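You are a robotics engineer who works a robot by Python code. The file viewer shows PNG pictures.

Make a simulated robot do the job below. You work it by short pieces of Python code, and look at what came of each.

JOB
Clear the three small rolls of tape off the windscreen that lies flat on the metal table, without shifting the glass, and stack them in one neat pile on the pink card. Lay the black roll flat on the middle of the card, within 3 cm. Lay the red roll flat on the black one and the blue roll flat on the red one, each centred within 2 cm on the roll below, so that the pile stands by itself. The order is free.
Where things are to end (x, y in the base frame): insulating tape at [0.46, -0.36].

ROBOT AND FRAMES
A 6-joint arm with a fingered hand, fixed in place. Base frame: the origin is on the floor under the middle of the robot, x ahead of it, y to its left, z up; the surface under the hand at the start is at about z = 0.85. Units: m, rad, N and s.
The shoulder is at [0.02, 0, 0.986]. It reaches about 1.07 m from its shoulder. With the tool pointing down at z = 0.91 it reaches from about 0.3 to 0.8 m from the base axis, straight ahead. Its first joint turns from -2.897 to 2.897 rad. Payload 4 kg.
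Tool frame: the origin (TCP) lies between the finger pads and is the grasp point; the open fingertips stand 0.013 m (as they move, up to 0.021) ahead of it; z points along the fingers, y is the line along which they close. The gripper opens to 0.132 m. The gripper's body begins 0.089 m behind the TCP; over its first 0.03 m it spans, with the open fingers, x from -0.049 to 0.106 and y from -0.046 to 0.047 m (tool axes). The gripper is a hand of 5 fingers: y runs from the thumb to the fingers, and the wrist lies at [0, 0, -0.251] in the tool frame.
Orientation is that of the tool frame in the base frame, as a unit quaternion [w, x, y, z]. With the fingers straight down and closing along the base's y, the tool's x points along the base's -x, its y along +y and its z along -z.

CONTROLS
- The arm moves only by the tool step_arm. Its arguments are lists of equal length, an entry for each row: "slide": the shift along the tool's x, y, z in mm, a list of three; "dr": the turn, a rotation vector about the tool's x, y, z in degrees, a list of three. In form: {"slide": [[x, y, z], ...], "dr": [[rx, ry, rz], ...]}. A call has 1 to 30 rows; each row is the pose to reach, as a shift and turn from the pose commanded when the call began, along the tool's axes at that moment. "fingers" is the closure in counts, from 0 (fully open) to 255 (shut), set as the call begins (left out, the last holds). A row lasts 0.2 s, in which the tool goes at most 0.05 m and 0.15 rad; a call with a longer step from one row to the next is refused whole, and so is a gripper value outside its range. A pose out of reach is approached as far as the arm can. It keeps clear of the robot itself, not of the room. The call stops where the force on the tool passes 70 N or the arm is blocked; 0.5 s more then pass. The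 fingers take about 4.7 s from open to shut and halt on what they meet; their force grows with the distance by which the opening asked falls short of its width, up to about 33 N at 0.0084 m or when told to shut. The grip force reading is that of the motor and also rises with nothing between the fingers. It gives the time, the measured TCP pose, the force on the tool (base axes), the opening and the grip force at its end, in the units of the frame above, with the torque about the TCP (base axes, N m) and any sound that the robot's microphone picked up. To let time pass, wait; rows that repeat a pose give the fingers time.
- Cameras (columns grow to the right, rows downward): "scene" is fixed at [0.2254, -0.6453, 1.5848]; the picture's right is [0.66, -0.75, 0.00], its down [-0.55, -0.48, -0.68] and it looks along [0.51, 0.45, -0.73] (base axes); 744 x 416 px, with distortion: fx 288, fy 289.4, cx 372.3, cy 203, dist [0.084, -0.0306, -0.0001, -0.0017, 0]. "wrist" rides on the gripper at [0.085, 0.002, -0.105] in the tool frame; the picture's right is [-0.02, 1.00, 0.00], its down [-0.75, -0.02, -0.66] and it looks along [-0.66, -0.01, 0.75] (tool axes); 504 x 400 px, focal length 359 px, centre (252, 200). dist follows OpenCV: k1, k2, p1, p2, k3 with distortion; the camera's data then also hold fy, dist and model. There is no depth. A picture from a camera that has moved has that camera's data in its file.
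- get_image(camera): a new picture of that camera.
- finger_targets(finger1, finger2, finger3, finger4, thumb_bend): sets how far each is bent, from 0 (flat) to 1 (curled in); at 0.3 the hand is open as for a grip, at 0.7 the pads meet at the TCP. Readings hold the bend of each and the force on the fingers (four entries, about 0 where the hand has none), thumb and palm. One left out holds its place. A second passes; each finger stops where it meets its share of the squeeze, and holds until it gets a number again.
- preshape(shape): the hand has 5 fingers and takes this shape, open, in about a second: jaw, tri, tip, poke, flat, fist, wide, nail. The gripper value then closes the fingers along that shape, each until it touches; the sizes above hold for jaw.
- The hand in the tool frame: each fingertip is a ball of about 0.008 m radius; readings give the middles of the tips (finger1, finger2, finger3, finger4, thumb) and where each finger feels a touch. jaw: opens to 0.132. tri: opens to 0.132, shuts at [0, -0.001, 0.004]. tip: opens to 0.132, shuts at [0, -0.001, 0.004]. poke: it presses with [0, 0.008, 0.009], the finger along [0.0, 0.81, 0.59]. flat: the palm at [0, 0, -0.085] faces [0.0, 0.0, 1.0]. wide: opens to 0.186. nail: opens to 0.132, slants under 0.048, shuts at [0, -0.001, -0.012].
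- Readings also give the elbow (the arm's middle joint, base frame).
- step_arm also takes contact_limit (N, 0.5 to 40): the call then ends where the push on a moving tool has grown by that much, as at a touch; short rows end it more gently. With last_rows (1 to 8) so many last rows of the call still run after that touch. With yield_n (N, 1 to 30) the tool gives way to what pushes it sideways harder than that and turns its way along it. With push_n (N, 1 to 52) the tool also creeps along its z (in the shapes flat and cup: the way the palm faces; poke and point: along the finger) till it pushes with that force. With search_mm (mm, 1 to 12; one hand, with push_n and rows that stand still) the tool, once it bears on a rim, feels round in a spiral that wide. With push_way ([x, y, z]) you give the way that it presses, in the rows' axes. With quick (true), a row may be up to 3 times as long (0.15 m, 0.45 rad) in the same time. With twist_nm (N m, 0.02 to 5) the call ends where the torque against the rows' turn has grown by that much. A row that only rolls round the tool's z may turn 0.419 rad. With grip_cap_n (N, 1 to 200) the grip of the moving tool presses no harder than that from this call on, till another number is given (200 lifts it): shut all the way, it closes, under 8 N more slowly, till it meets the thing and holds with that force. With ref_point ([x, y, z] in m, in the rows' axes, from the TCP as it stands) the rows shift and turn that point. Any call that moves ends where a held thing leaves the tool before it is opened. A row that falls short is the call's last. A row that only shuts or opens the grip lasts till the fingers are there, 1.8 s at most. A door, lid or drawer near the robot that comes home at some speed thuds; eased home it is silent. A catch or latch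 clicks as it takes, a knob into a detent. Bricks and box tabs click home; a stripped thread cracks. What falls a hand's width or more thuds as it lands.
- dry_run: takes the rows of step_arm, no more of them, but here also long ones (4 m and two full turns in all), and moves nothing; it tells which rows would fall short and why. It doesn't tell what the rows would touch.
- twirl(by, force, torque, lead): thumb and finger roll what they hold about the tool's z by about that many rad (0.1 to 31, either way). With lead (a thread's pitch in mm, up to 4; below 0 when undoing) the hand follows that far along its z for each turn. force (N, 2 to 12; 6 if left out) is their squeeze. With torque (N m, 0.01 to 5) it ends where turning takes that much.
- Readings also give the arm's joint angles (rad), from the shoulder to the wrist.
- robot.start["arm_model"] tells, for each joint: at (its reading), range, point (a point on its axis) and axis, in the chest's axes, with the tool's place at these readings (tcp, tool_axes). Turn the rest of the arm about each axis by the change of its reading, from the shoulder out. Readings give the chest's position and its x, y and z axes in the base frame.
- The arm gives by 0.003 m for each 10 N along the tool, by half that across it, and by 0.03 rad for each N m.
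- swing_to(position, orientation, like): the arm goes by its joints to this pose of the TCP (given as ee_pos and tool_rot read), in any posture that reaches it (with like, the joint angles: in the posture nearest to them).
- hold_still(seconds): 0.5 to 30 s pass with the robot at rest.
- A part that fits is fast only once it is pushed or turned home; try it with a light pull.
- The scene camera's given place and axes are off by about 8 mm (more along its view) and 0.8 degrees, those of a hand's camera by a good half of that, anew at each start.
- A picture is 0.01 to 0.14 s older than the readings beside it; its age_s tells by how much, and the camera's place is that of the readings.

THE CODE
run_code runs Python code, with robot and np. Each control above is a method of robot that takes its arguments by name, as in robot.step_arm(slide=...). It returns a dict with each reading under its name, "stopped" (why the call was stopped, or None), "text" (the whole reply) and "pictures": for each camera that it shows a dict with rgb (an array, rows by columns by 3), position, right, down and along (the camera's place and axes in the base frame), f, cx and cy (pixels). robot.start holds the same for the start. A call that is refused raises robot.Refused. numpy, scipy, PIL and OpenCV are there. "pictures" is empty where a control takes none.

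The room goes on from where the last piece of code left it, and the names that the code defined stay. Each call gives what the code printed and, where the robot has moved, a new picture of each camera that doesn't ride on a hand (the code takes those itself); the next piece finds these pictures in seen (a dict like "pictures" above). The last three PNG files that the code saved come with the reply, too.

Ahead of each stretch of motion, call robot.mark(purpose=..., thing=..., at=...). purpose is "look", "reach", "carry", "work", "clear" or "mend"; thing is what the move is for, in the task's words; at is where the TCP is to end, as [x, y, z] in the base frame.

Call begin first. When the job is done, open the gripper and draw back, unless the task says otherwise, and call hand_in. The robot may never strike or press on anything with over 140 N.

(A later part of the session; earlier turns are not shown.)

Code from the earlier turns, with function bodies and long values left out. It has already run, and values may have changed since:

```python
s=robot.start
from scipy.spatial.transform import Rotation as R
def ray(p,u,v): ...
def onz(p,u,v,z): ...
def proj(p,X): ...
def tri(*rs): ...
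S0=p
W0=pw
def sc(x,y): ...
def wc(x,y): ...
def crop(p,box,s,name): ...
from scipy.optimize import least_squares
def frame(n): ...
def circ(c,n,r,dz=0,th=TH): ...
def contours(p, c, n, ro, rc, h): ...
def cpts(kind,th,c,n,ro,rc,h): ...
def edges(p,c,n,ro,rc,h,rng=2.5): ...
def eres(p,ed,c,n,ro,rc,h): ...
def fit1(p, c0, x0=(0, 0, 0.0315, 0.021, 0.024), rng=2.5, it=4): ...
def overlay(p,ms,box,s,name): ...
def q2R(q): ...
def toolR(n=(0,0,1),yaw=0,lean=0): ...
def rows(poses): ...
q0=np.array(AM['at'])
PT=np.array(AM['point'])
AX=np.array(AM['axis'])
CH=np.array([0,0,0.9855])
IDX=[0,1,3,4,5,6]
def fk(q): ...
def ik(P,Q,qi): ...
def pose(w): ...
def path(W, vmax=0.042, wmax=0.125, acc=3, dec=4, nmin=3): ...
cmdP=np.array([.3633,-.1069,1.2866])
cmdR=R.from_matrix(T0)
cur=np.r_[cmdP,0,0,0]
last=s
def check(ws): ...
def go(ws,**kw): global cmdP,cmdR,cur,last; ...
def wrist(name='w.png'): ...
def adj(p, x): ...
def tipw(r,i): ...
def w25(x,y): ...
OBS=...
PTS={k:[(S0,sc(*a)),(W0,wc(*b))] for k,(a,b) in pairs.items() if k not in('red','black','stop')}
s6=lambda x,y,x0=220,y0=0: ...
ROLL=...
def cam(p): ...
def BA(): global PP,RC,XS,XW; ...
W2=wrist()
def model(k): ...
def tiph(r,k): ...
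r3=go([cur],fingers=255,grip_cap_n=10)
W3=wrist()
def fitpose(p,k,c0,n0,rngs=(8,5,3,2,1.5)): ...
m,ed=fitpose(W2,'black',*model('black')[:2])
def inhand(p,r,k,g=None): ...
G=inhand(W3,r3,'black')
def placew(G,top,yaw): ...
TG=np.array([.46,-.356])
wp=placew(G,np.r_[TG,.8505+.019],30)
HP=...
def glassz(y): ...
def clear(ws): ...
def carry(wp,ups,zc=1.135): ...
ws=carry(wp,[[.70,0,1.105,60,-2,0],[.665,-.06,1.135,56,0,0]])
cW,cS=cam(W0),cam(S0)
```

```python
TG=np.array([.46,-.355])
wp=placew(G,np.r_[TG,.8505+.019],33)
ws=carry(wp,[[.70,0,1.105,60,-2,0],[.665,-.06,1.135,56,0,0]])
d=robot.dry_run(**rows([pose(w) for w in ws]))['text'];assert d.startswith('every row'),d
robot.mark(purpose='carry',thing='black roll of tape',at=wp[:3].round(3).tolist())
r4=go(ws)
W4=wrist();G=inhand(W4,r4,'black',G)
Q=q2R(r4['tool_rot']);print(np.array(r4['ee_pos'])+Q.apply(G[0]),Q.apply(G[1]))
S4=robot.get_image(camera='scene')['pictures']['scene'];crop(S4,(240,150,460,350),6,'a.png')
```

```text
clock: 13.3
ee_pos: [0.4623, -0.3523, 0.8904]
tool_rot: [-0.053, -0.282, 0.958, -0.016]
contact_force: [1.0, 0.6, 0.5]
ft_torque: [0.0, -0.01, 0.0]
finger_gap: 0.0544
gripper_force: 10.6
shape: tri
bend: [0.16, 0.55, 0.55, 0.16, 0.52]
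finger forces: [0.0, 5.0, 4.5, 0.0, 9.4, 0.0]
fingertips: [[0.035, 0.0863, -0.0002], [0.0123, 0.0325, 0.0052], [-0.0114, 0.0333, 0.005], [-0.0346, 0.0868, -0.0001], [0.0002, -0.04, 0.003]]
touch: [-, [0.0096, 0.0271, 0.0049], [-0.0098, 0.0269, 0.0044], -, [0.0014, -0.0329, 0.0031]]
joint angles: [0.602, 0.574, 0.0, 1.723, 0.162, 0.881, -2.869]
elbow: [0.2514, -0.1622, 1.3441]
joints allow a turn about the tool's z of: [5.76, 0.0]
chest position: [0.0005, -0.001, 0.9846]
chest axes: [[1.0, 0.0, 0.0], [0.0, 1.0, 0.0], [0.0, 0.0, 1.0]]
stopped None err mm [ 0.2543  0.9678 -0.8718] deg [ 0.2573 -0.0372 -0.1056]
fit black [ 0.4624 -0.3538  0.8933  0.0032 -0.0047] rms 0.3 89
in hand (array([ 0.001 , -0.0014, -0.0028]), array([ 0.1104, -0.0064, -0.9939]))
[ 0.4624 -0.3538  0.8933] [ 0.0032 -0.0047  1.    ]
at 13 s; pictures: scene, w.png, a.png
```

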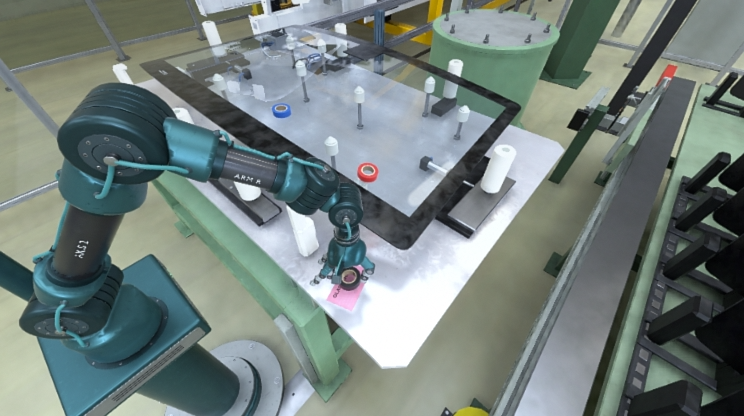

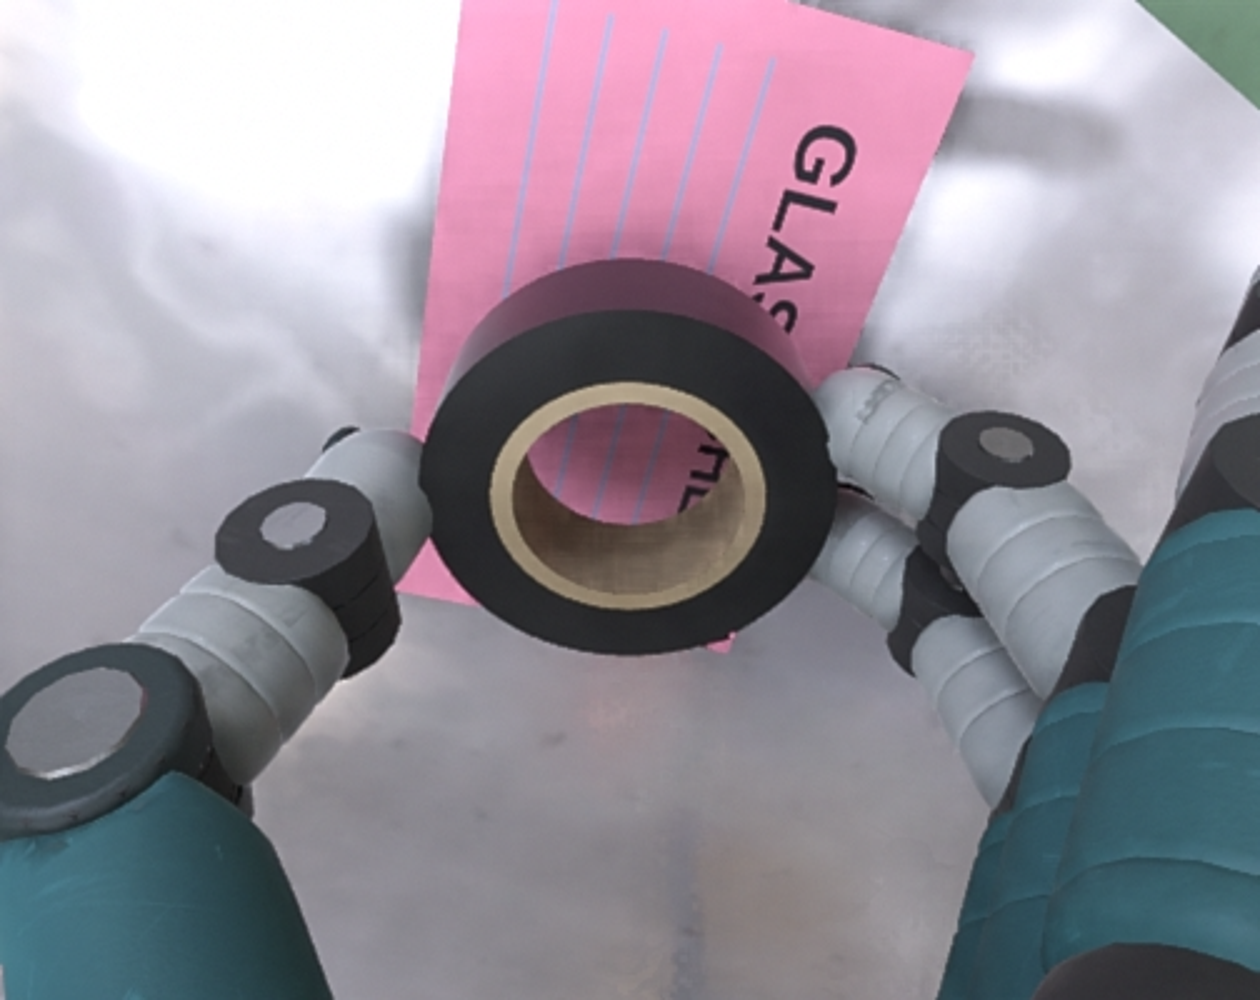

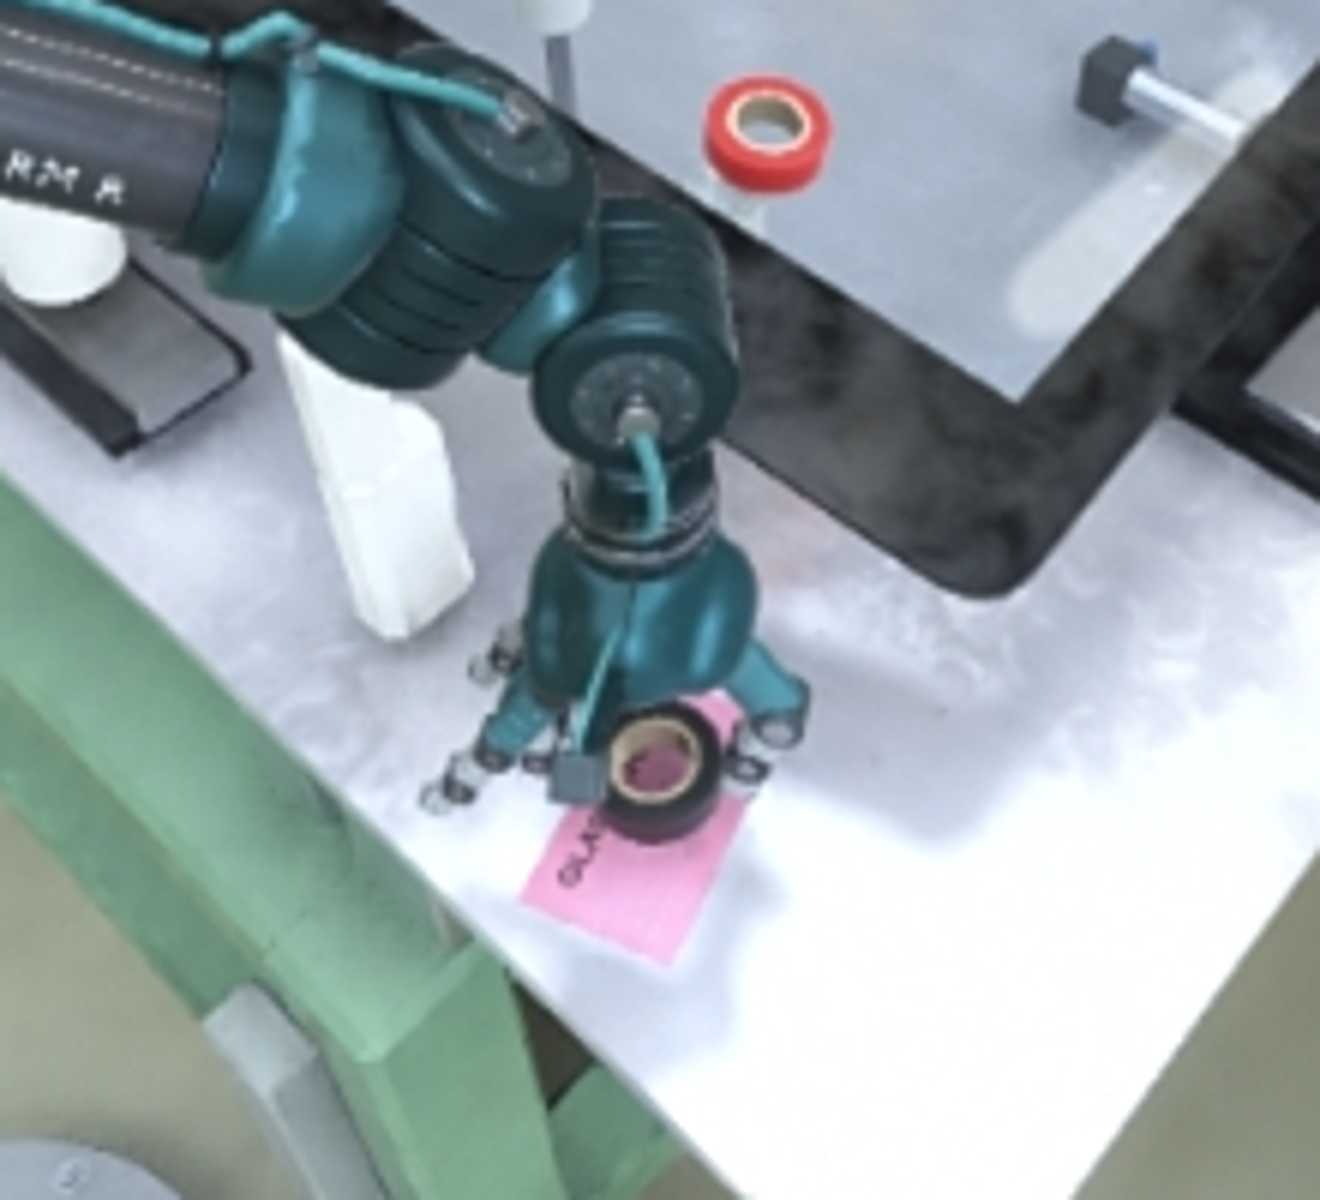

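```python
cc=(onz(cam(W4),*w25(975,55),.8505)+onz(cam(W4),*w25(396,592),.8505))/2;print('card middle',cc)
assert np.linalg.norm(cc[:2]-TG)<.012
TG=(cc[:2]+np.array([.46,-.357]))/2
wp=np.r_[np.r_[TG,.8505+.019]-pose(cur)[1].apply(G[0]),cur[3:]]
ws=path([cur,wp+[0,0,.01,0,0,0],wp-[0,0,.004,0,0,0]],vmax=.0045,acc=1,dec=5);print(ws[:,:3])
r5=go(ws,contact_limit=2.5)
W5=wrist();G5=inhand(W5,r5,'black',G)
Q=q2R(r5['tool_rot']);print(np.array(r5['ee_pos'])+Q.apply(G5[0]),Q.apply(G5[1]))
```

```text
card middle [ 0.4615 -0.3535  0.8505]
[[ 0.4618 -0.3533  0.8892]
 [ 0.4615 -0.3534  0.8851]
 [ 0.4612 -0.3535  0.881 ]
 [ 0.461  -0.3536  0.8769]
 [ 0.4608 -0.3537  0.8728]
 [ 0.4607 -0.3537  0.8691]
 [ 0.4606 -0.3537  0.8662]
 [ 0.4606 -0.3537  0.8642]
 [ 0.4606 -0.3537  0.863 ]
 [ 0.4606 -0.3537  0.8625]]
clock: 15.4
ee_pos: [0.4603, -0.352, 0.8696]
tool_rot: [-0.053, -0.282, 0.958, -0.015]
contact_force: [0.0, 0.8, 1.0]
ft_torque: [0.01, 0.01, -0.04]
finger_gap: 0.0547
gripper_force: 10.2
shape: tri
bend: [0.16, 0.55, 0.55, 0.16, 0.52]
finger forces: [0.1, 5.1, 5.0, 0.0, 9.8, 0.0]
fingertips: [[0.0353, 0.0873, 0.0004], [0.0123, 0.0325, 0.0052], [-0.0114, 0.0333, 0.005], [-0.0353, 0.0876, 0.0001], [0.0002, -0.04, 0.003]]
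touch: [-, [0.0094, 0.0281, 0.0054], [-0.0102, 0.0269, 0.0045], -, [0.0006, -0.0314, 0.0034]]
joint angles: [0.607, 0.599, 0.0, 1.744, 0.154, 0.834, -2.862]
elbow: [0.2561, -0.1654, 1.339]
joints allow a turn about the tool's z of: [5.76, 0.0]
chest position: [0.0005, -0.001, 0.9846]
chest axes: [[1.0, 0.0, 0.0], [0.0, 1.0, 0.0], [0.0, 0.0, 1.0]]
stopped in row 8: the force on the tool changed by as much as was asked; the commanded pose now lies on the row's line, as far along as the tool got
stopped stopped in row 8: the force on the tool changed by as much as was asked; the commanded pose now lies on the row's line, as far along as the tool got err mm [0. 0. 0.] deg [0. 0. 0.]
fit black [ 0.4602 -0.3545  0.8732  0.0039 -0.0158] rms 0.3 89
in hand (array([ 0.0018, -0.002 , -0.0034]), array([ 0.1152, -0.0143, -0.9932]))
[ 0.4602 -0.3545  0.8732] [ 0.0039 -0.0158  0.9999]
at 15 s; pictures: scene, w.png
```

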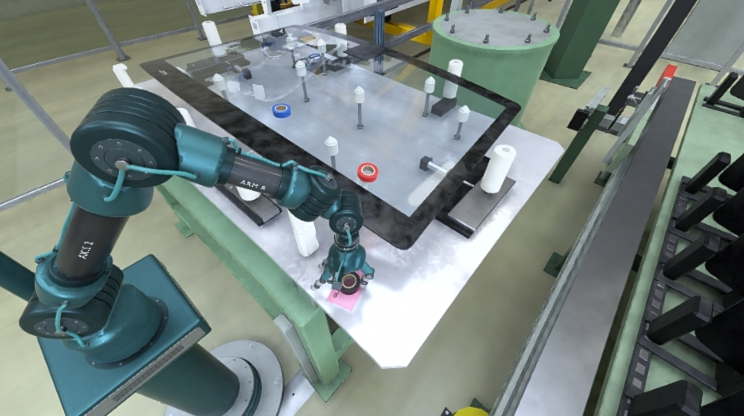

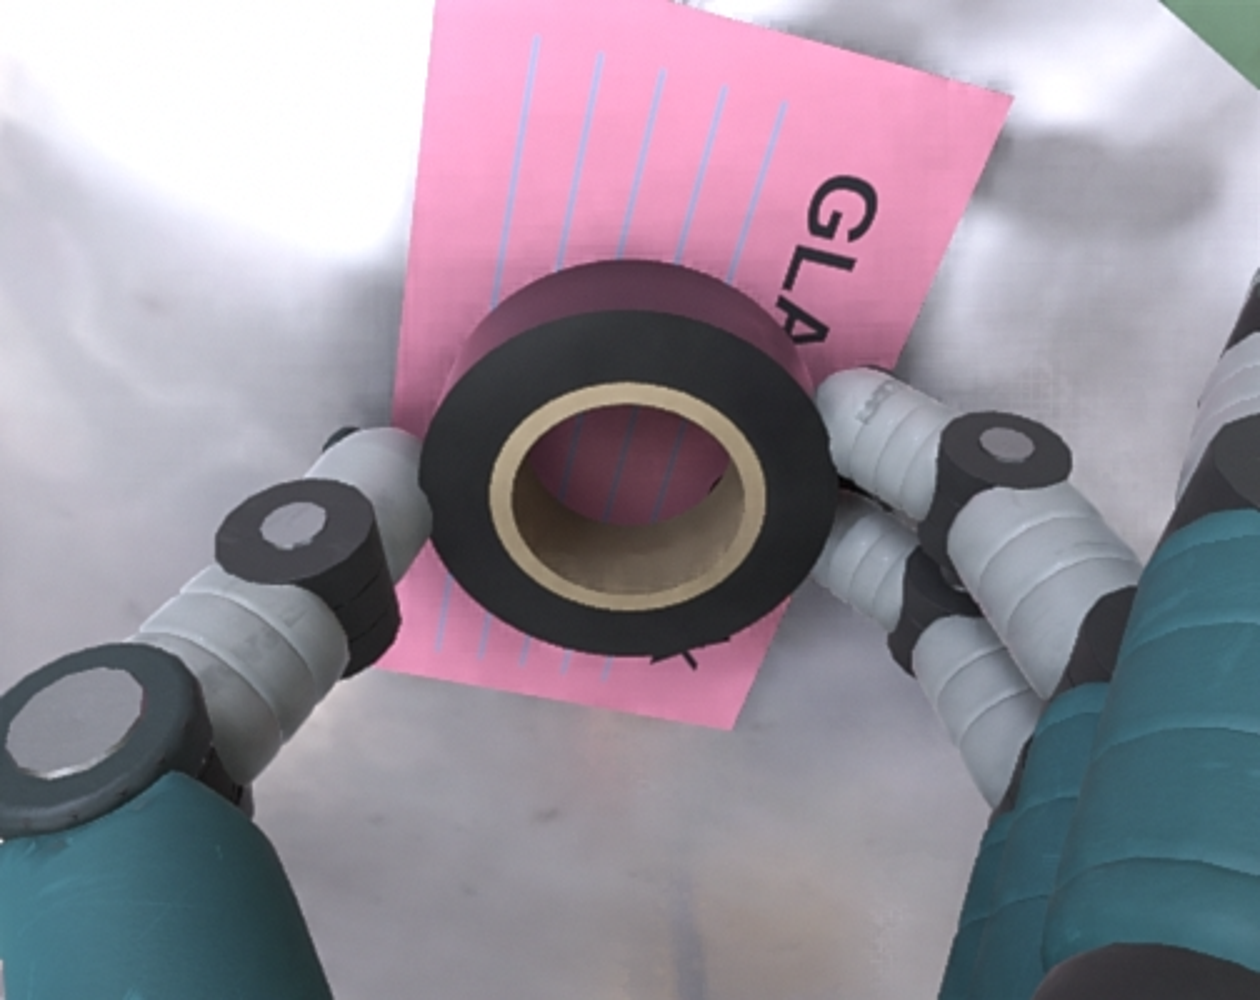

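```python
def go(ws,**kw):
    global cmdP,cmdR,cur,last
    r=robot.step_arm(**rows([pose(w) for w in ws]),**kw);last=r
    if r['stopped']:
        A=np.vstack([cur,ws]);F=np.concatenate([np.linspace(a,b,40) for a,b in zip(A,A[1:])])
        cur=F[np.linalg.norm(F[:,:3]-r['ee_pos'],axis=1).argmin()]
    else: cur=np.array(ws[-1])
    cmdP,cmdR=pose(cur)
    print(r['text']);print('err mm',(np.array(r['ee_pos'])-cmdP)*1000,'deg',np.degrees((q2R(r['tool_rot'])*cmdR.inv()).as_rotvec()))
    return r
cur=np.r_[.4607,-.3537,.8696,cur[3:]];cmdP,cmdR=pose(cur)
robot.mark(purpose='clear',thing='black roll of tape',at=cur[:3].round(3).tolist())
r6=go([cur],fingers=95)
W6=wrist();mB,edB=fitpose(W6,'black',np.array([.4602,-.3545,.873]),[0,0,1])
HP[20]=[-.075,0,-.1]
def clear(ws):
    out=[]
    for w in ws:
        P,Q=pose(w);X=P+Q.apply(HP)
        def box(lo,hi): return np.linalg.norm(np.maximum(0,np.maximum(np.array(lo)-X,X-np.array(hi))),axis=1).min()
        gl=np.hypot(np.maximum(0,.56-X[:,0]),X[:,2]-glassz(X[:,1])).min()
        out.append([box([.43,-.205,.85],[.485,-.16,1.08]),box([.42,.05,.85],[.49,.12,1.07]),gl])
    print(np.array(out).T.round(3))
ws=path([cur,cur+[0,0,.07,0,0,0],[.458,-.362,1.03,35,0,-1],[.51,-.36,1.10,39,0,0],[.65,-.275,1.11,50,0,0],[.692,-.212,1.075,55,-2,0]])
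check(ws);clear(ws)
```

```text
clock: 17.3
ee_pos: [0.4603, -0.3521, 0.8694]
tool_rot: [-0.053, -0.282, 0.958, -0.016]
contact_force: [0.4, 0.2, -0.4]
mean force: [0.13, 0.04, 0.66]
ft_torque: [0.04, 0.03, -0.02]
finger_gap: 0.0819
gripper_force: 0.0
shape: tri
bend: [0.05, 0.45, 0.45, 0.05, 0.45]
finger forces: [0.0, 0.0, 0.0, 0.1, 0.0, 0.1]
fingertips: [[0.0356, 0.0977, -0.0081], [0.0121, 0.049, 0.0054], [-0.0122, 0.0492, 0.0046], [-0.035, 0.098, -0.0073], [0.0001, -0.0511, 0.0039]]
joint angles: [0.607, 0.599, 0.0, 1.744, 0.154, 0.833, -2.862]
elbow: [0.2561, -0.1654, 1.339]
joints allow a turn about the tool's z of: [5.76, 0.0]
chest position: [0.0005, -0.001, 0.9846]
chest axes: [[1.0, 0.0, 0.0], [0.0, 1.0, 0.0], [0.0, 0.0, 1.0]]
err mm [-0.4  1.6 -0.2] deg [ 0.2462 -0.0449 -0.1048]
fit black [ 0.4601 -0.3544  0.8729  0.0011 -0.0175] rms 0.29 92
[ 0.461 -0.354  0.876 33.003 -1.83  -6.251] [ 0.61  0.59  1.74  0.16  0.85 -2.87] 0.0
[ 0.461 -0.354  0.897 33.053 -1.786 -6.125] [ 0.61  0.56  1.72  0.17  0.89 -2.88] 0.0
[ 0.461 -0.355  0.93  33.288 -1.59  -5.556] [ 0.61  0.52  1.68  0.17  0.96 -2.9 ] 0.0
[ 0.462 -0.357  0.971 33.883 -1.152 -4.269] [ 0.63  0.48  1.63  0.15  1.05 -2.91] 0.0
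[ 0.466 -0.359  1.011 34.908 -0.568 -2.498] [ 0.64  0.45  1.56  0.1   1.14 -2.92] 0.0
[ 0.479 -0.36   1.049 36.437 -0.139 -1.026] [ 0.65  0.45  1.45  0.06  1.24 -2.91] 0.0
[ 0.506 -0.352  1.077 38.739 -0.009 -0.357] [ 0.62  0.47  1.33  0.03  1.34 -2.89] 0.0
[ 0.541 -0.337  1.092 41.428 -0.    -0.151] [ 0.57  0.52  1.21  0.02  1.41 -2.88] 0.0
[ 0.576 -0.318  1.1   44.19  -0.037 -0.066] [ 0.52  0.57  1.1   0.01  1.47 -2.87] 0.0
[ 0.609 -0.295  1.102 46.978 -0.204 -0.025] [ 0.46  0.63  0.98  0.01  1.53 -2.86] 0.0
[ 0.641 -0.27   1.098 49.755 -0.562 -0.007] [ 0.41  0.69  0.88 -0.01  1.58 -2.84] 0.0
[ 0.666 -0.246  1.091 52.126 -1.066 -0.001] [ 0.36  0.75  0.79  0.    1.62 -2.84] 0.0
[ 0.681 -0.227  1.083 53.754 -1.545 -0.   ] [ 0.33  0.79  0.74  0.    1.64 -2.84] 0.0
[ 0.689 -0.216  1.077 54.694 -1.88  -0.   ] [ 0.31  0.81  0.71  0.    1.65 -2.84] 0.0
[ 0.692 -0.212  1.075 55.    -2.     0.   ] [ 0.31  0.82  0.71  0.    1.66 -2.84] 0.0
every row is in reach
fingertips at the last pose, as now bent (base frame): [[0.592, -0.184, 1.086], [0.645, -0.193, 1.071], [0.658, -0.174, 1.071], [0.632, -0.127, 1.085], [0.733, -0.241, 1.069]]
[[0.032 0.032 0.033 0.035 0.038 0.04  0.033 0.031 0.044 0.054 0.057 0.069
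  0.082 0.089 0.091]
 [0.287 0.287 0.288 0.29  0.293 0.295 0.289 0.276 0.263 0.25  0.237 0.227
  0.219 0.215 0.213]
 [0.028 0.021 0.037 0.06  0.063 0.068 0.07  0.075 0.079 0.077 0.069 0.058
  0.047 0.039 0.037]]
at 17 s; pictures: scene, w.png
```

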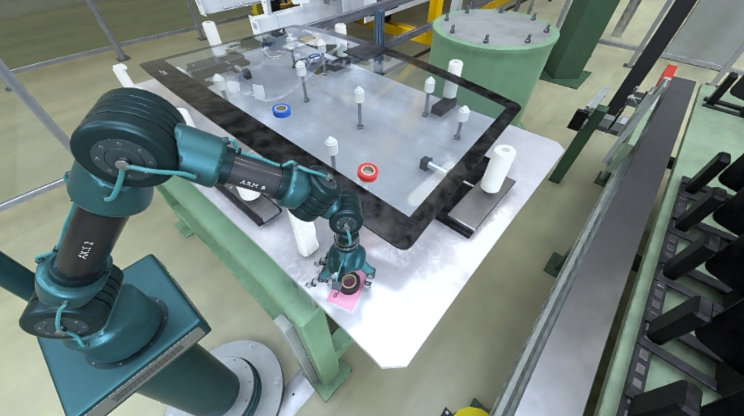

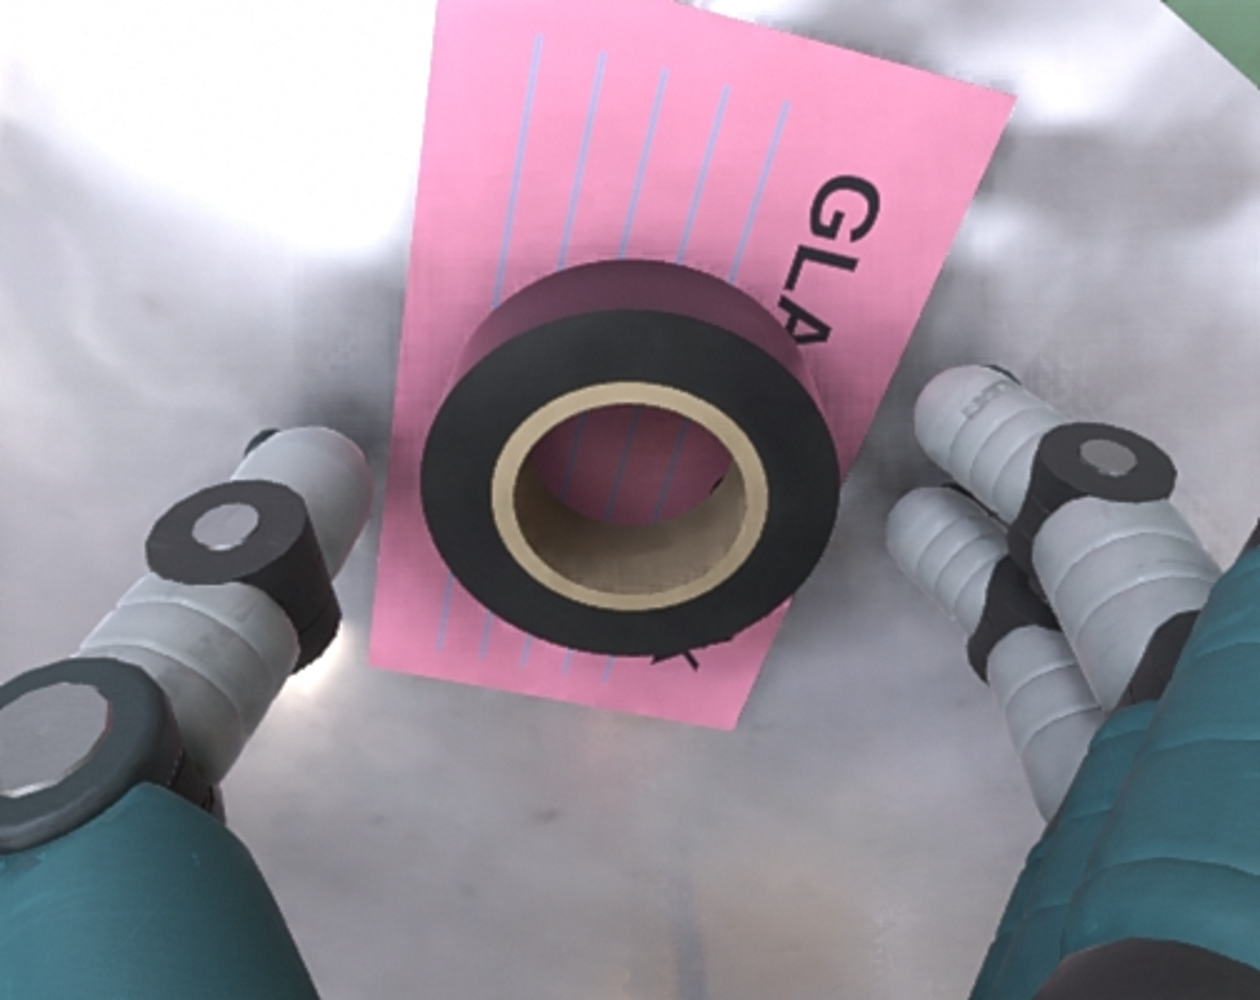

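```python
robot.mark(purpose='reach',thing='red roll of tape',at=[.693,-.21,1.03])
r7=go(ws)
W7=wrist();m,ed=fitpose(W7,'red',*model('red')[:2],rngs=(12,8,5,3,2,1.5));OBS.append(('red',W7,ed))
S7=robot.get_image(camera='scene')['pictures']['scene']
ROLL['black2']=np.r_[mB[0],0,0,ROLL['black'][5:]];OBS.append(('black2',W6,edB))
m2,ed=fitpose(S7,'black2',mB[0],[0,0,1],rngs=(2.5,2,1.5));OBS.append(('black2',S7,ed))
PTS['c4'].append((W6,w25(1017,96)));PTS['c1'].append((W6,w25(736,730)));PTS['c2'].append((W6,w25(369,666)))
BA()
overlay(cam(W7),[model('red')],(0,0,504,400),2,'w.png')
```

```text
clock: 20.6
ee_pos: [0.6916, -0.2109, 1.0731]
tool_rot: [-0.011, -0.462, 0.887, 0.01]
contact_force: [0.4, -0.3, 0.1]
ft_torque: [-0.02, 0.01, 0.0]
finger_gap: 0.082
gripper_force: 0.2
shape: tri
bend: [0.04, 0.45, 0.45, 0.04, 0.45]
finger forces: [0.1, 0.0, 0.0, 0.1, 0.0, 0.1]
fingertips: [[0.0347, 0.0985, -0.0089], [0.0121, 0.049, 0.0054], [-0.0122, 0.0492, 0.0046], [-0.0349, 0.099, -0.0099], [0.0001, -0.0511, 0.0039]]
joint angles: [0.307, 0.808, 0.0, 0.721, -0.037, 1.644, -2.803]
elbow: [0.3571, -0.1073, 1.2722]
joints allow a turn about the tool's z of: [5.934, -0.175]
chest position: [0.0005, -0.001, 0.9846]
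chest axes: [[1.0, 0.0, 0.0], [0.0, 1.0, 0.0], [0.0, 0.0, 1.0]]
err mm [-0.4  1.1 -1.9] deg [-0.1669 -0.2606  0.0275]
fit red [ 0.693  -0.2131  1.0361  0.0126 -0.1655] rms 0.18 91
fit black2 [ 0.4568 -0.3501  0.871  -0.05   -0.0765] rms 0.25 90
cost 37.01712399217416 XS [-0.0001  0.0112 -0.0153  0.0042 -0.0034 -0.0098] XW [-0.0005 -0.0027 -0.0029  0.0042 -0.0012 -0.0049] sd [0.0009 0.0008 0.0012 0.0013 0.002  0.0019] [ 0.0202  0.381  -0.125 ]
red [ 0.6943 -0.2124  1.0346  0.0042 -0.168   0.031   0.0191] [0.0008 0.0009 0.0012]
black [ 0.7003 -0.0016  1.061   0.0095 -0.0958  0.0308  0.0189] [0.0008 0.0009 0.0011]
blue [ 0.7016  0.2009  1.0738 -0.0012 -0.0607  0.0309  0.0193] [0.0007 0.0027 0.0018]
black2 [ 0.4603 -0.3547  0.8738  0.0034 -0.0092  0.0308  0.0186] [0.001  0.0008 0.0013]
{'post': array([0.4551, 0.0847, 1.0677]), 'c1': array([ 0.5092, -0.2982,  0.8539]), 'c2': array([ 0.5349, -0.3706,  0.852 ]), 'c3': array([ 0.4128, -0.4084,  0.8512]), 'c4': array([ 0.3886, -0.3379,  0.8515]), 'pin': array([1.041 , 0.1512, 1.05  ]), 'pinb': array([1.042 , 0.156 , 0.8644]), 'pin2': array([ 1.2645, -0.2155,  1.0086]), 'pin2b': array([ 1.267 , -0.2156,  0.8618])}
card [ 0.4614 -0.3538  0.8521]
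[array([-0.2, -0.3]), array([-0.2,  0.9]), array([0.5, 0.7]), array([0.1, 0.9]), array([-0.1,  0.6]), array([-0.8,  0.2]), array([-1.2,  0.7]), array([0.6, 1. ]), array([ 2.8, -6.4]), array([ 1.4, -5.3])]
at 21 s; pictures: scene, w.png
```

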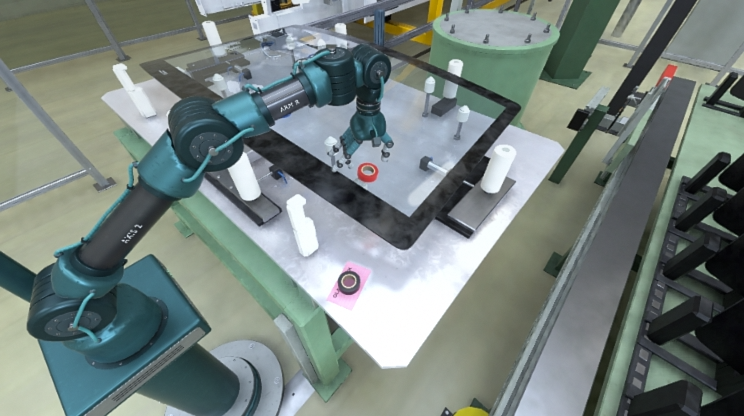

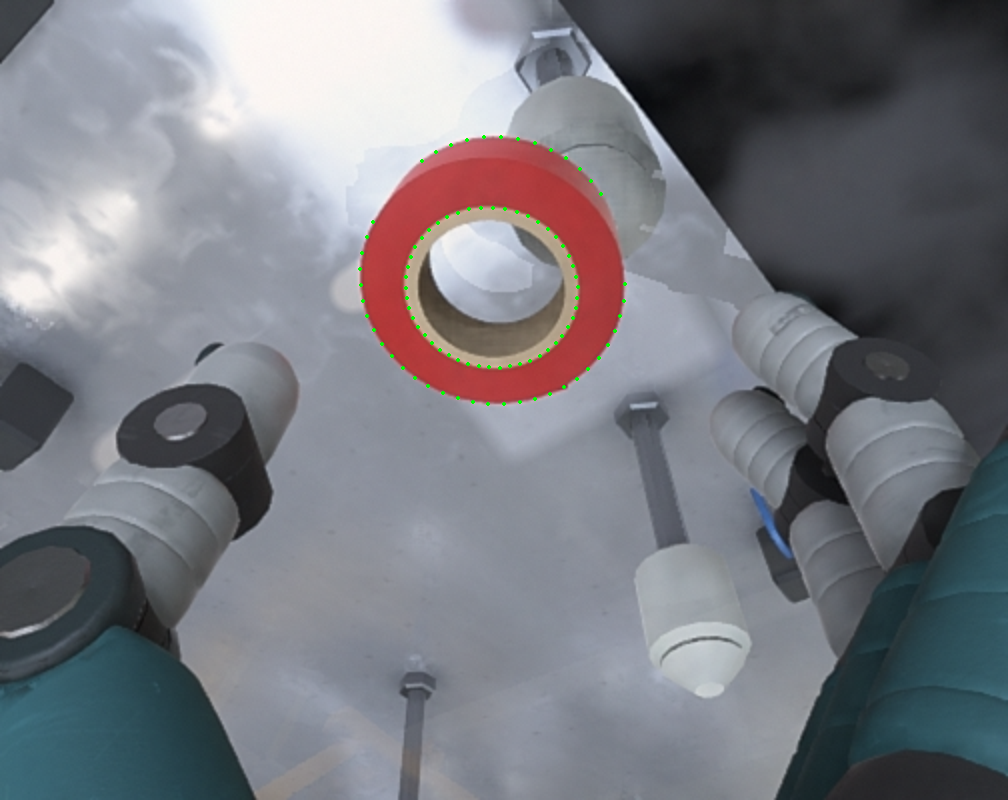

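```python
ws=path([cur,[.693,-.2125,1.05,55,-4.8,0],[.6935,-.212,1.0315,55,-6,0]],vmax=.012,acc=1,dec=2)
d=robot.dry_run(**rows([pose(w) for w in ws]))['text'];assert d.startswith('every row'),d
robot.mark(purpose='reach',thing='red roll of tape',at=ws[-1][:3].round(3).tolist())
r8=go(ws,fingers=107,contact_limit=4)
W8=wrist();tiph(r8,'red');G=inhand(W8,r8,'red')
if not r8['stopped'] and np.linalg.norm(G[0][:2])<.005 and -.007<G[0][2]<-.002:
    r9=go([cur],fingers=180,grip_cap_n=10)
    W9=wrist();G=inhand(W9,r9,'red',G)
```

```text
clock: 22.8
ee_pos: [0.694, -0.2108, 1.0307]
tool_rot: [-0.036, -0.462, 0.885, 0.034]
contact_force: [-0.6, 0.0, -0.4]
ft_torque: [-0.01, 0.02, 0.0]
finger_gap: 0.0761
gripper_force: 0.0
shape: tri
bend: [0.01, 0.47, 0.47, 0.01, 0.47]
finger forces: [0.0, 0.0, 0.0, 0.1, 0.1, 0.0]
fingertips: [[0.0348, 0.1032, -0.0121], [0.0118, 0.0457, 0.0053], [-0.0119, 0.0459, 0.0051], [-0.0352, 0.103, -0.0125], [0.0, -0.0475, 0.0025]]
joint angles: [0.307, 0.867, 0.0, 0.726, -0.031, 1.648, -2.81]
elbow: [0.3728, -0.1135, 1.2473]
joints allow a turn about the tool's z of: [5.934, -0.175]
chest position: [0.0005, -0.001, 0.9846]
chest axes: [[1.0, 0.0, 0.0], [0.0, 1.0, 0.0], [0.0, 0.0, 1.0]]
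err mm [ 0.5  1.2 -0.8] deg [-0.2423 -0.2625  0.1402]
tip 1 height over base 0.0115 gap 0.009
tip 2 height over base 0.0077 gap 0.0091
tip 4 height over base 0.0128 gap 0.0078
fit red [ 0.6956 -0.2115  1.035  -0.0008 -0.1761] rms 0.43 90
in hand (array([-0.0002, -0.0013, -0.0045]), array([ 0.1747, -0.0061, -0.9846]))
clock: 24.3
ee_pos: [0.6938, -0.2112, 1.0302]
tool_rot: [-0.037, -0.463, 0.885, 0.038]
contact_force: [-0.6, 0.5, 0.6]
mean force: [-0.18, -0.34, 0.46]
ft_torque: [0.0, -0.02, 0.0]
finger_gap: 0.0539
gripper_force: 9.9
shape: tri
bend: [0.09, 0.55, 0.55, 0.09, 0.53]
finger forces: [0.1, 4.5, 4.8, 0.0, 9.0, 0.0]
fingertips: [[0.0351, 0.0957, -0.0041], [0.0122, 0.0318, 0.0053], [-0.0125, 0.0333, 0.0048], [-0.0351, 0.0956, -0.0053], [0.0005, -0.0394, 0.0027]]
touch: [-, [0.0084, 0.027, 0.0052], [-0.0104, 0.0286, 0.0047], -, [-0.0008, -0.031, 0.003]]
joint angles: [0.302, 0.874, 0.0, 0.712, 0.031, 1.662, -2.866]
elbow: [0.3771, -0.1101, 1.2487]
joints allow a turn about the tool's z of: [5.934, -0.175]
chest position: [0.0005, -0.001, 0.9846]
chest axes: [[1.0, 0.0, 0.0], [0.0, 1.0, 0.0], [0.0, 0.0, 1.0]]
err mm [ 0.3  0.8 -1.3] deg [0.1152 0.0463 0.2288]
fit red [ 0.6955 -0.2116  1.035  -0.0007 -0.1737] rms 0.43 88
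in hand (array([-0.0005, -0.0011, -0.0049]), array([ 0.171 ,  0.0033, -0.9853]))
at 24 s; pictures: scene, w.png
```

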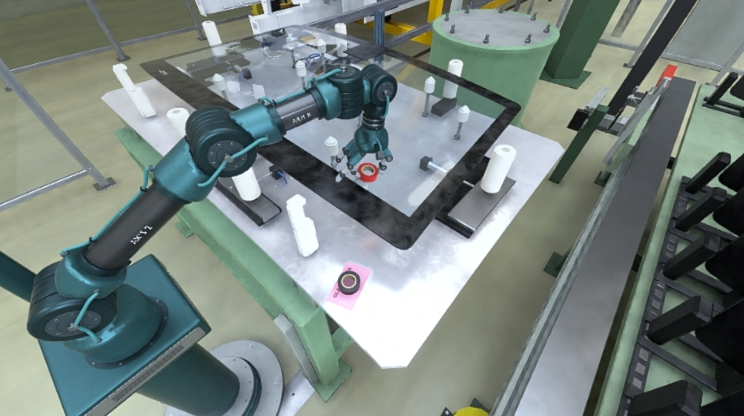

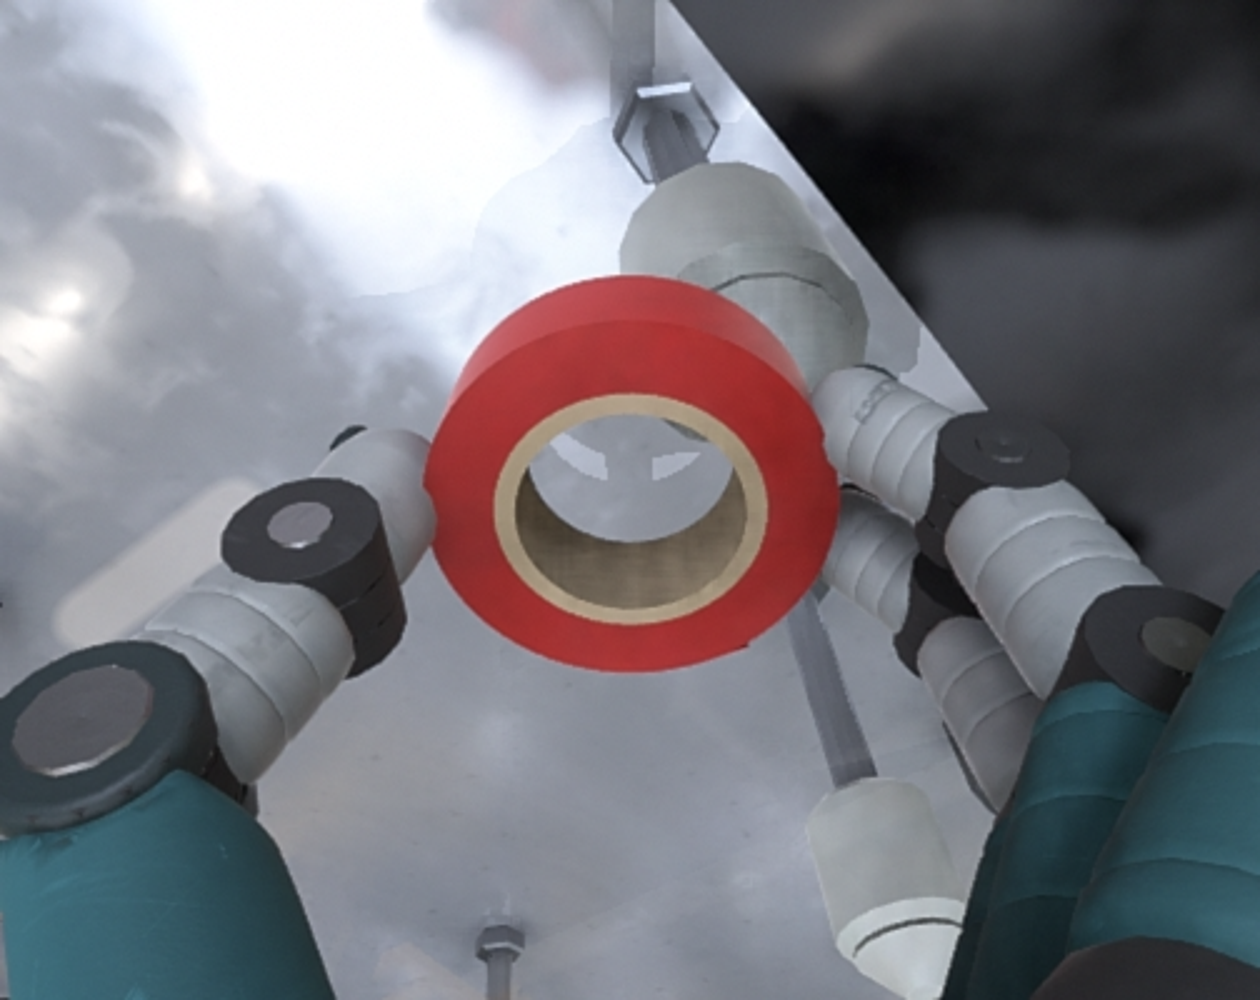

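```python
B=np.array(ROLL['black2'][:3])
wp=placew(G,B+[0,0,.019],33);print(wp)
ws=path([cur,[.692,-.213,1.075,55,-3.5,0],[.65,-.275,1.11,50,0,0],[.51,-.36,1.105,39,0,0],[.457,-.362,1.04,35,-.5,-1],wp+[-.002,0,.085,0,0,1],wp+[0,0,.02,0,0,0]])
check(ws);clear(ws)
# forearm against the white post at the lowest pose
def jpts(q):
    out=[]
    for m in (2,3,4):
        P=PT[IDX[m]].copy()
        for i in reversed(range(m)):
            j=IDX[i];P=PT[j]+R.from_rotvec(AX[j]*(q[i]-q0[j])).apply(P-PT[j])
        out.append(P+CH)
    return np.array(out)
for q in (np.array(r5['joint angles'])[IDX],ik(*pose(wp),np.array(r5['joint angles'])[IDX])[0]):
    J=jpts(q);X=np.vstack([np.linspace(J[0],J[1],30),np.linspace(J[1],J[2],10)])
    print(J,np.linalg.norm(np.maximum(0,np.maximum(np.array([.44,-.203,.85])-X,X-np.array([.478,-.165,1.076]))),axis=1).min())
```

```text
[ 0.4586 -0.3544  0.888  33.     -3.2735 -9.291 ]
[ 0.693 -0.212  1.038 54.979 -5.603  0.   ] [ 0.31  0.87  0.7   0.    1.67 -2.84] 0.0
[ 0.689 -0.217  1.058 54.62  -4.383  0.   ] [ 0.31  0.85  0.69  0.    1.68 -2.84] 0.0
[ 0.675 -0.235  1.082 53.081 -2.6    0.   ] [ 0.35  0.79  0.73  0.    1.66 -2.84] 0.0
[ 0.649 -0.263  1.097 50.5   -1.228  0.   ] [ 0.4   0.72  0.83  0.    1.61 -2.85] 0.0
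[ 0.618 -0.289  1.104 47.733 -0.488 -0.001] [ 0.45  0.65  0.94 -0.    1.56 -2.85] 0.0
[ 0.585 -0.313  1.105 44.935 -0.144 -0.017] [ 0.51  0.59  1.05  0.    1.51 -2.86] 0.0
[ 0.55  -0.334  1.102 42.131 -0.049 -0.074] [ 0.56  0.54  1.16  0.01  1.45 -2.88] 0.0
[ 0.514 -0.351  1.091 39.363 -0.116 -0.232] [ 0.61  0.49  1.27  0.02  1.39 -2.89] 0.0
[ 0.483 -0.36   1.066 36.872 -0.398 -0.874] [ 0.65  0.45  1.4   0.06  1.3  -2.91] 0.0
[ 0.465 -0.36   1.03  35.005 -1.222 -2.944] [ 0.64  0.44  1.51  0.14  1.2  -2.95] 0.0
[ 0.458 -0.357  0.99  33.746 -2.372 -6.027] [ 0.6   0.47  1.59  0.23  1.12 -2.97] 0.0
[ 0.458 -0.355  0.954 33.201 -3.012 -7.995] [ 0.58  0.51  1.63  0.27  1.05 -2.96] 0.0
[ 0.458 -0.355  0.929 33.036 -3.225 -8.867] [ 0.57  0.54  1.66  0.27  0.99 -2.94] 0.0
[ 0.458 -0.354  0.913 33.002 -3.271 -9.206] [ 0.57  0.56  1.68  0.27  0.96 -2.93] 0.0
[ 0.459 -0.354  0.908 33.    -3.274 -9.291] [ 0.57  0.57  1.68  0.27  0.95 -2.93] 0.0
every row is in reach
fingertips at the last pose, as now bent (base frame): [[0.379, -0.293, 0.918], [0.43, -0.334, 0.904], [0.449, -0.319, 0.9], [0.437, -0.256, 0.906], [0.479, -0.387, 0.904]]
[[0.093 0.089 0.076 0.061 0.057 0.048 0.04  0.036 0.04  0.038 0.035 0.033
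  0.033 0.032 0.032]
 [0.214 0.216 0.222 0.235 0.248 0.261 0.275 0.288 0.295 0.293 0.29  0.288
  0.288 0.287 0.287]
 [0.001 0.02  0.047 0.067 0.078 0.083 0.084 0.079 0.075 0.074 0.064 0.051
  0.03  0.023 0.02 ]]
[[ 0.258  -0.1653  1.3383]
 [ 0.4419 -0.2929  1.1766]
 [ 0.4834 -0.3375  1.1186]] 0.13260171302049856
[[ 0.261  -0.1557  1.3405]
 [ 0.4554 -0.2812  1.1896]
 [ 0.4952 -0.3319  1.1357]] 0.13483820264726995
at 24 s; pictures: scene
```

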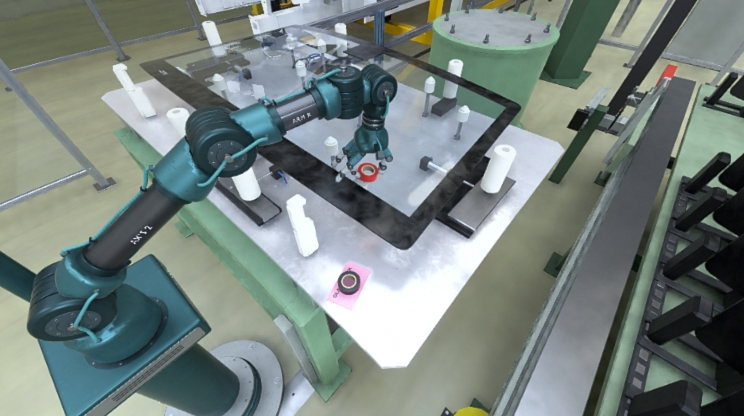

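```python
wp=placew(G,B+[0,0,.019],32)
ws=path([cur,[.692,-.213,1.075,55,-3.5,0],[.65,-.275,1.11,50,0,0],[.51,-.36,1.105,38,0,0],[.457,-.362,1.04,33,-.5,-1],wp+[-.002,0,.085,0,.7,2.5],wp+[0,0,.018,0,0,0]])
d=robot.dry_run(**rows([pose(w) for w in ws]))['text'];assert d.startswith('every row'),d
robot.mark(purpose='carry',thing='red roll of tape',at=wp[:3].round(3).tolist())
r10=go(ws)
W10=wrist();G=inhand(W10,r10,'red',G)
Q=q2R(r10['tool_rot']);print(np.array(r10['ee_pos'])+Q.apply(G[0]),Q.apply(G[1]),'black',B)
S10=robot.get_image(camera='scene')['pictures']['scene'];crop(S10,(240,150,460,350),6,'a.png')
```

```text
clock: 27.8
ee_pos: [0.4595, -0.3551, 0.905]
tool_rot: [-0.083, -0.273, 0.958, -0.022]
contact_force: [0.0, 0.0, 0.2]
ft_torque: [0.0, 0.01, 0.0]
finger_gap: 0.0531
gripper_force: 10.3
shape: tri
bend: [0.18, 0.56, 0.54, 0.18, 0.53]
finger forces: [0.0, 4.1, 5.3, 0.0, 9.1, 0.1]
fingertips: [[0.0356, 0.084, 0.0019], [0.0122, 0.0318, 0.0053], [-0.0125, 0.0333, 0.0048], [-0.0349, 0.0842, 0.0016], [0.0002, -0.0386, 0.0029]]
touch: [-, [0.0093, 0.0269, 0.0043], [-0.0101, 0.0273, 0.0056], -, [-0.0006, -0.0314, 0.0026]]
joint angles: [0.571, 0.572, 0.0, 1.688, 0.264, 0.942, -2.904]
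elbow: [0.2604, -0.1517, 1.3453]
joints allow a turn about the tool's z of: [5.76, 0.0]
chest position: [0.0005, -0.001, 0.9846]
chest axes: [[1.0, 0.0, 0.0], [0.0, 1.0, 0.0], [0.0, 0.0, 1.0]]
err mm [ 0.9044 -0.748  -1.0427] deg [-0.0208 -0.0039  0.091 ]
fit red [ 0.4616 -0.353   0.9087  0.0173  0.0321] rms 0.37 89
in hand (array([-0.0022,  0.0006, -0.0042]), array([ 0.1398,  0.0213, -0.9899]))
[ 0.4616 -0.353   0.9087] [0.0173 0.0321 0.9993] black [ 0.4603 -0.3547  0.8738]
at 28 s; pictures: scene, w.png, a.png
```

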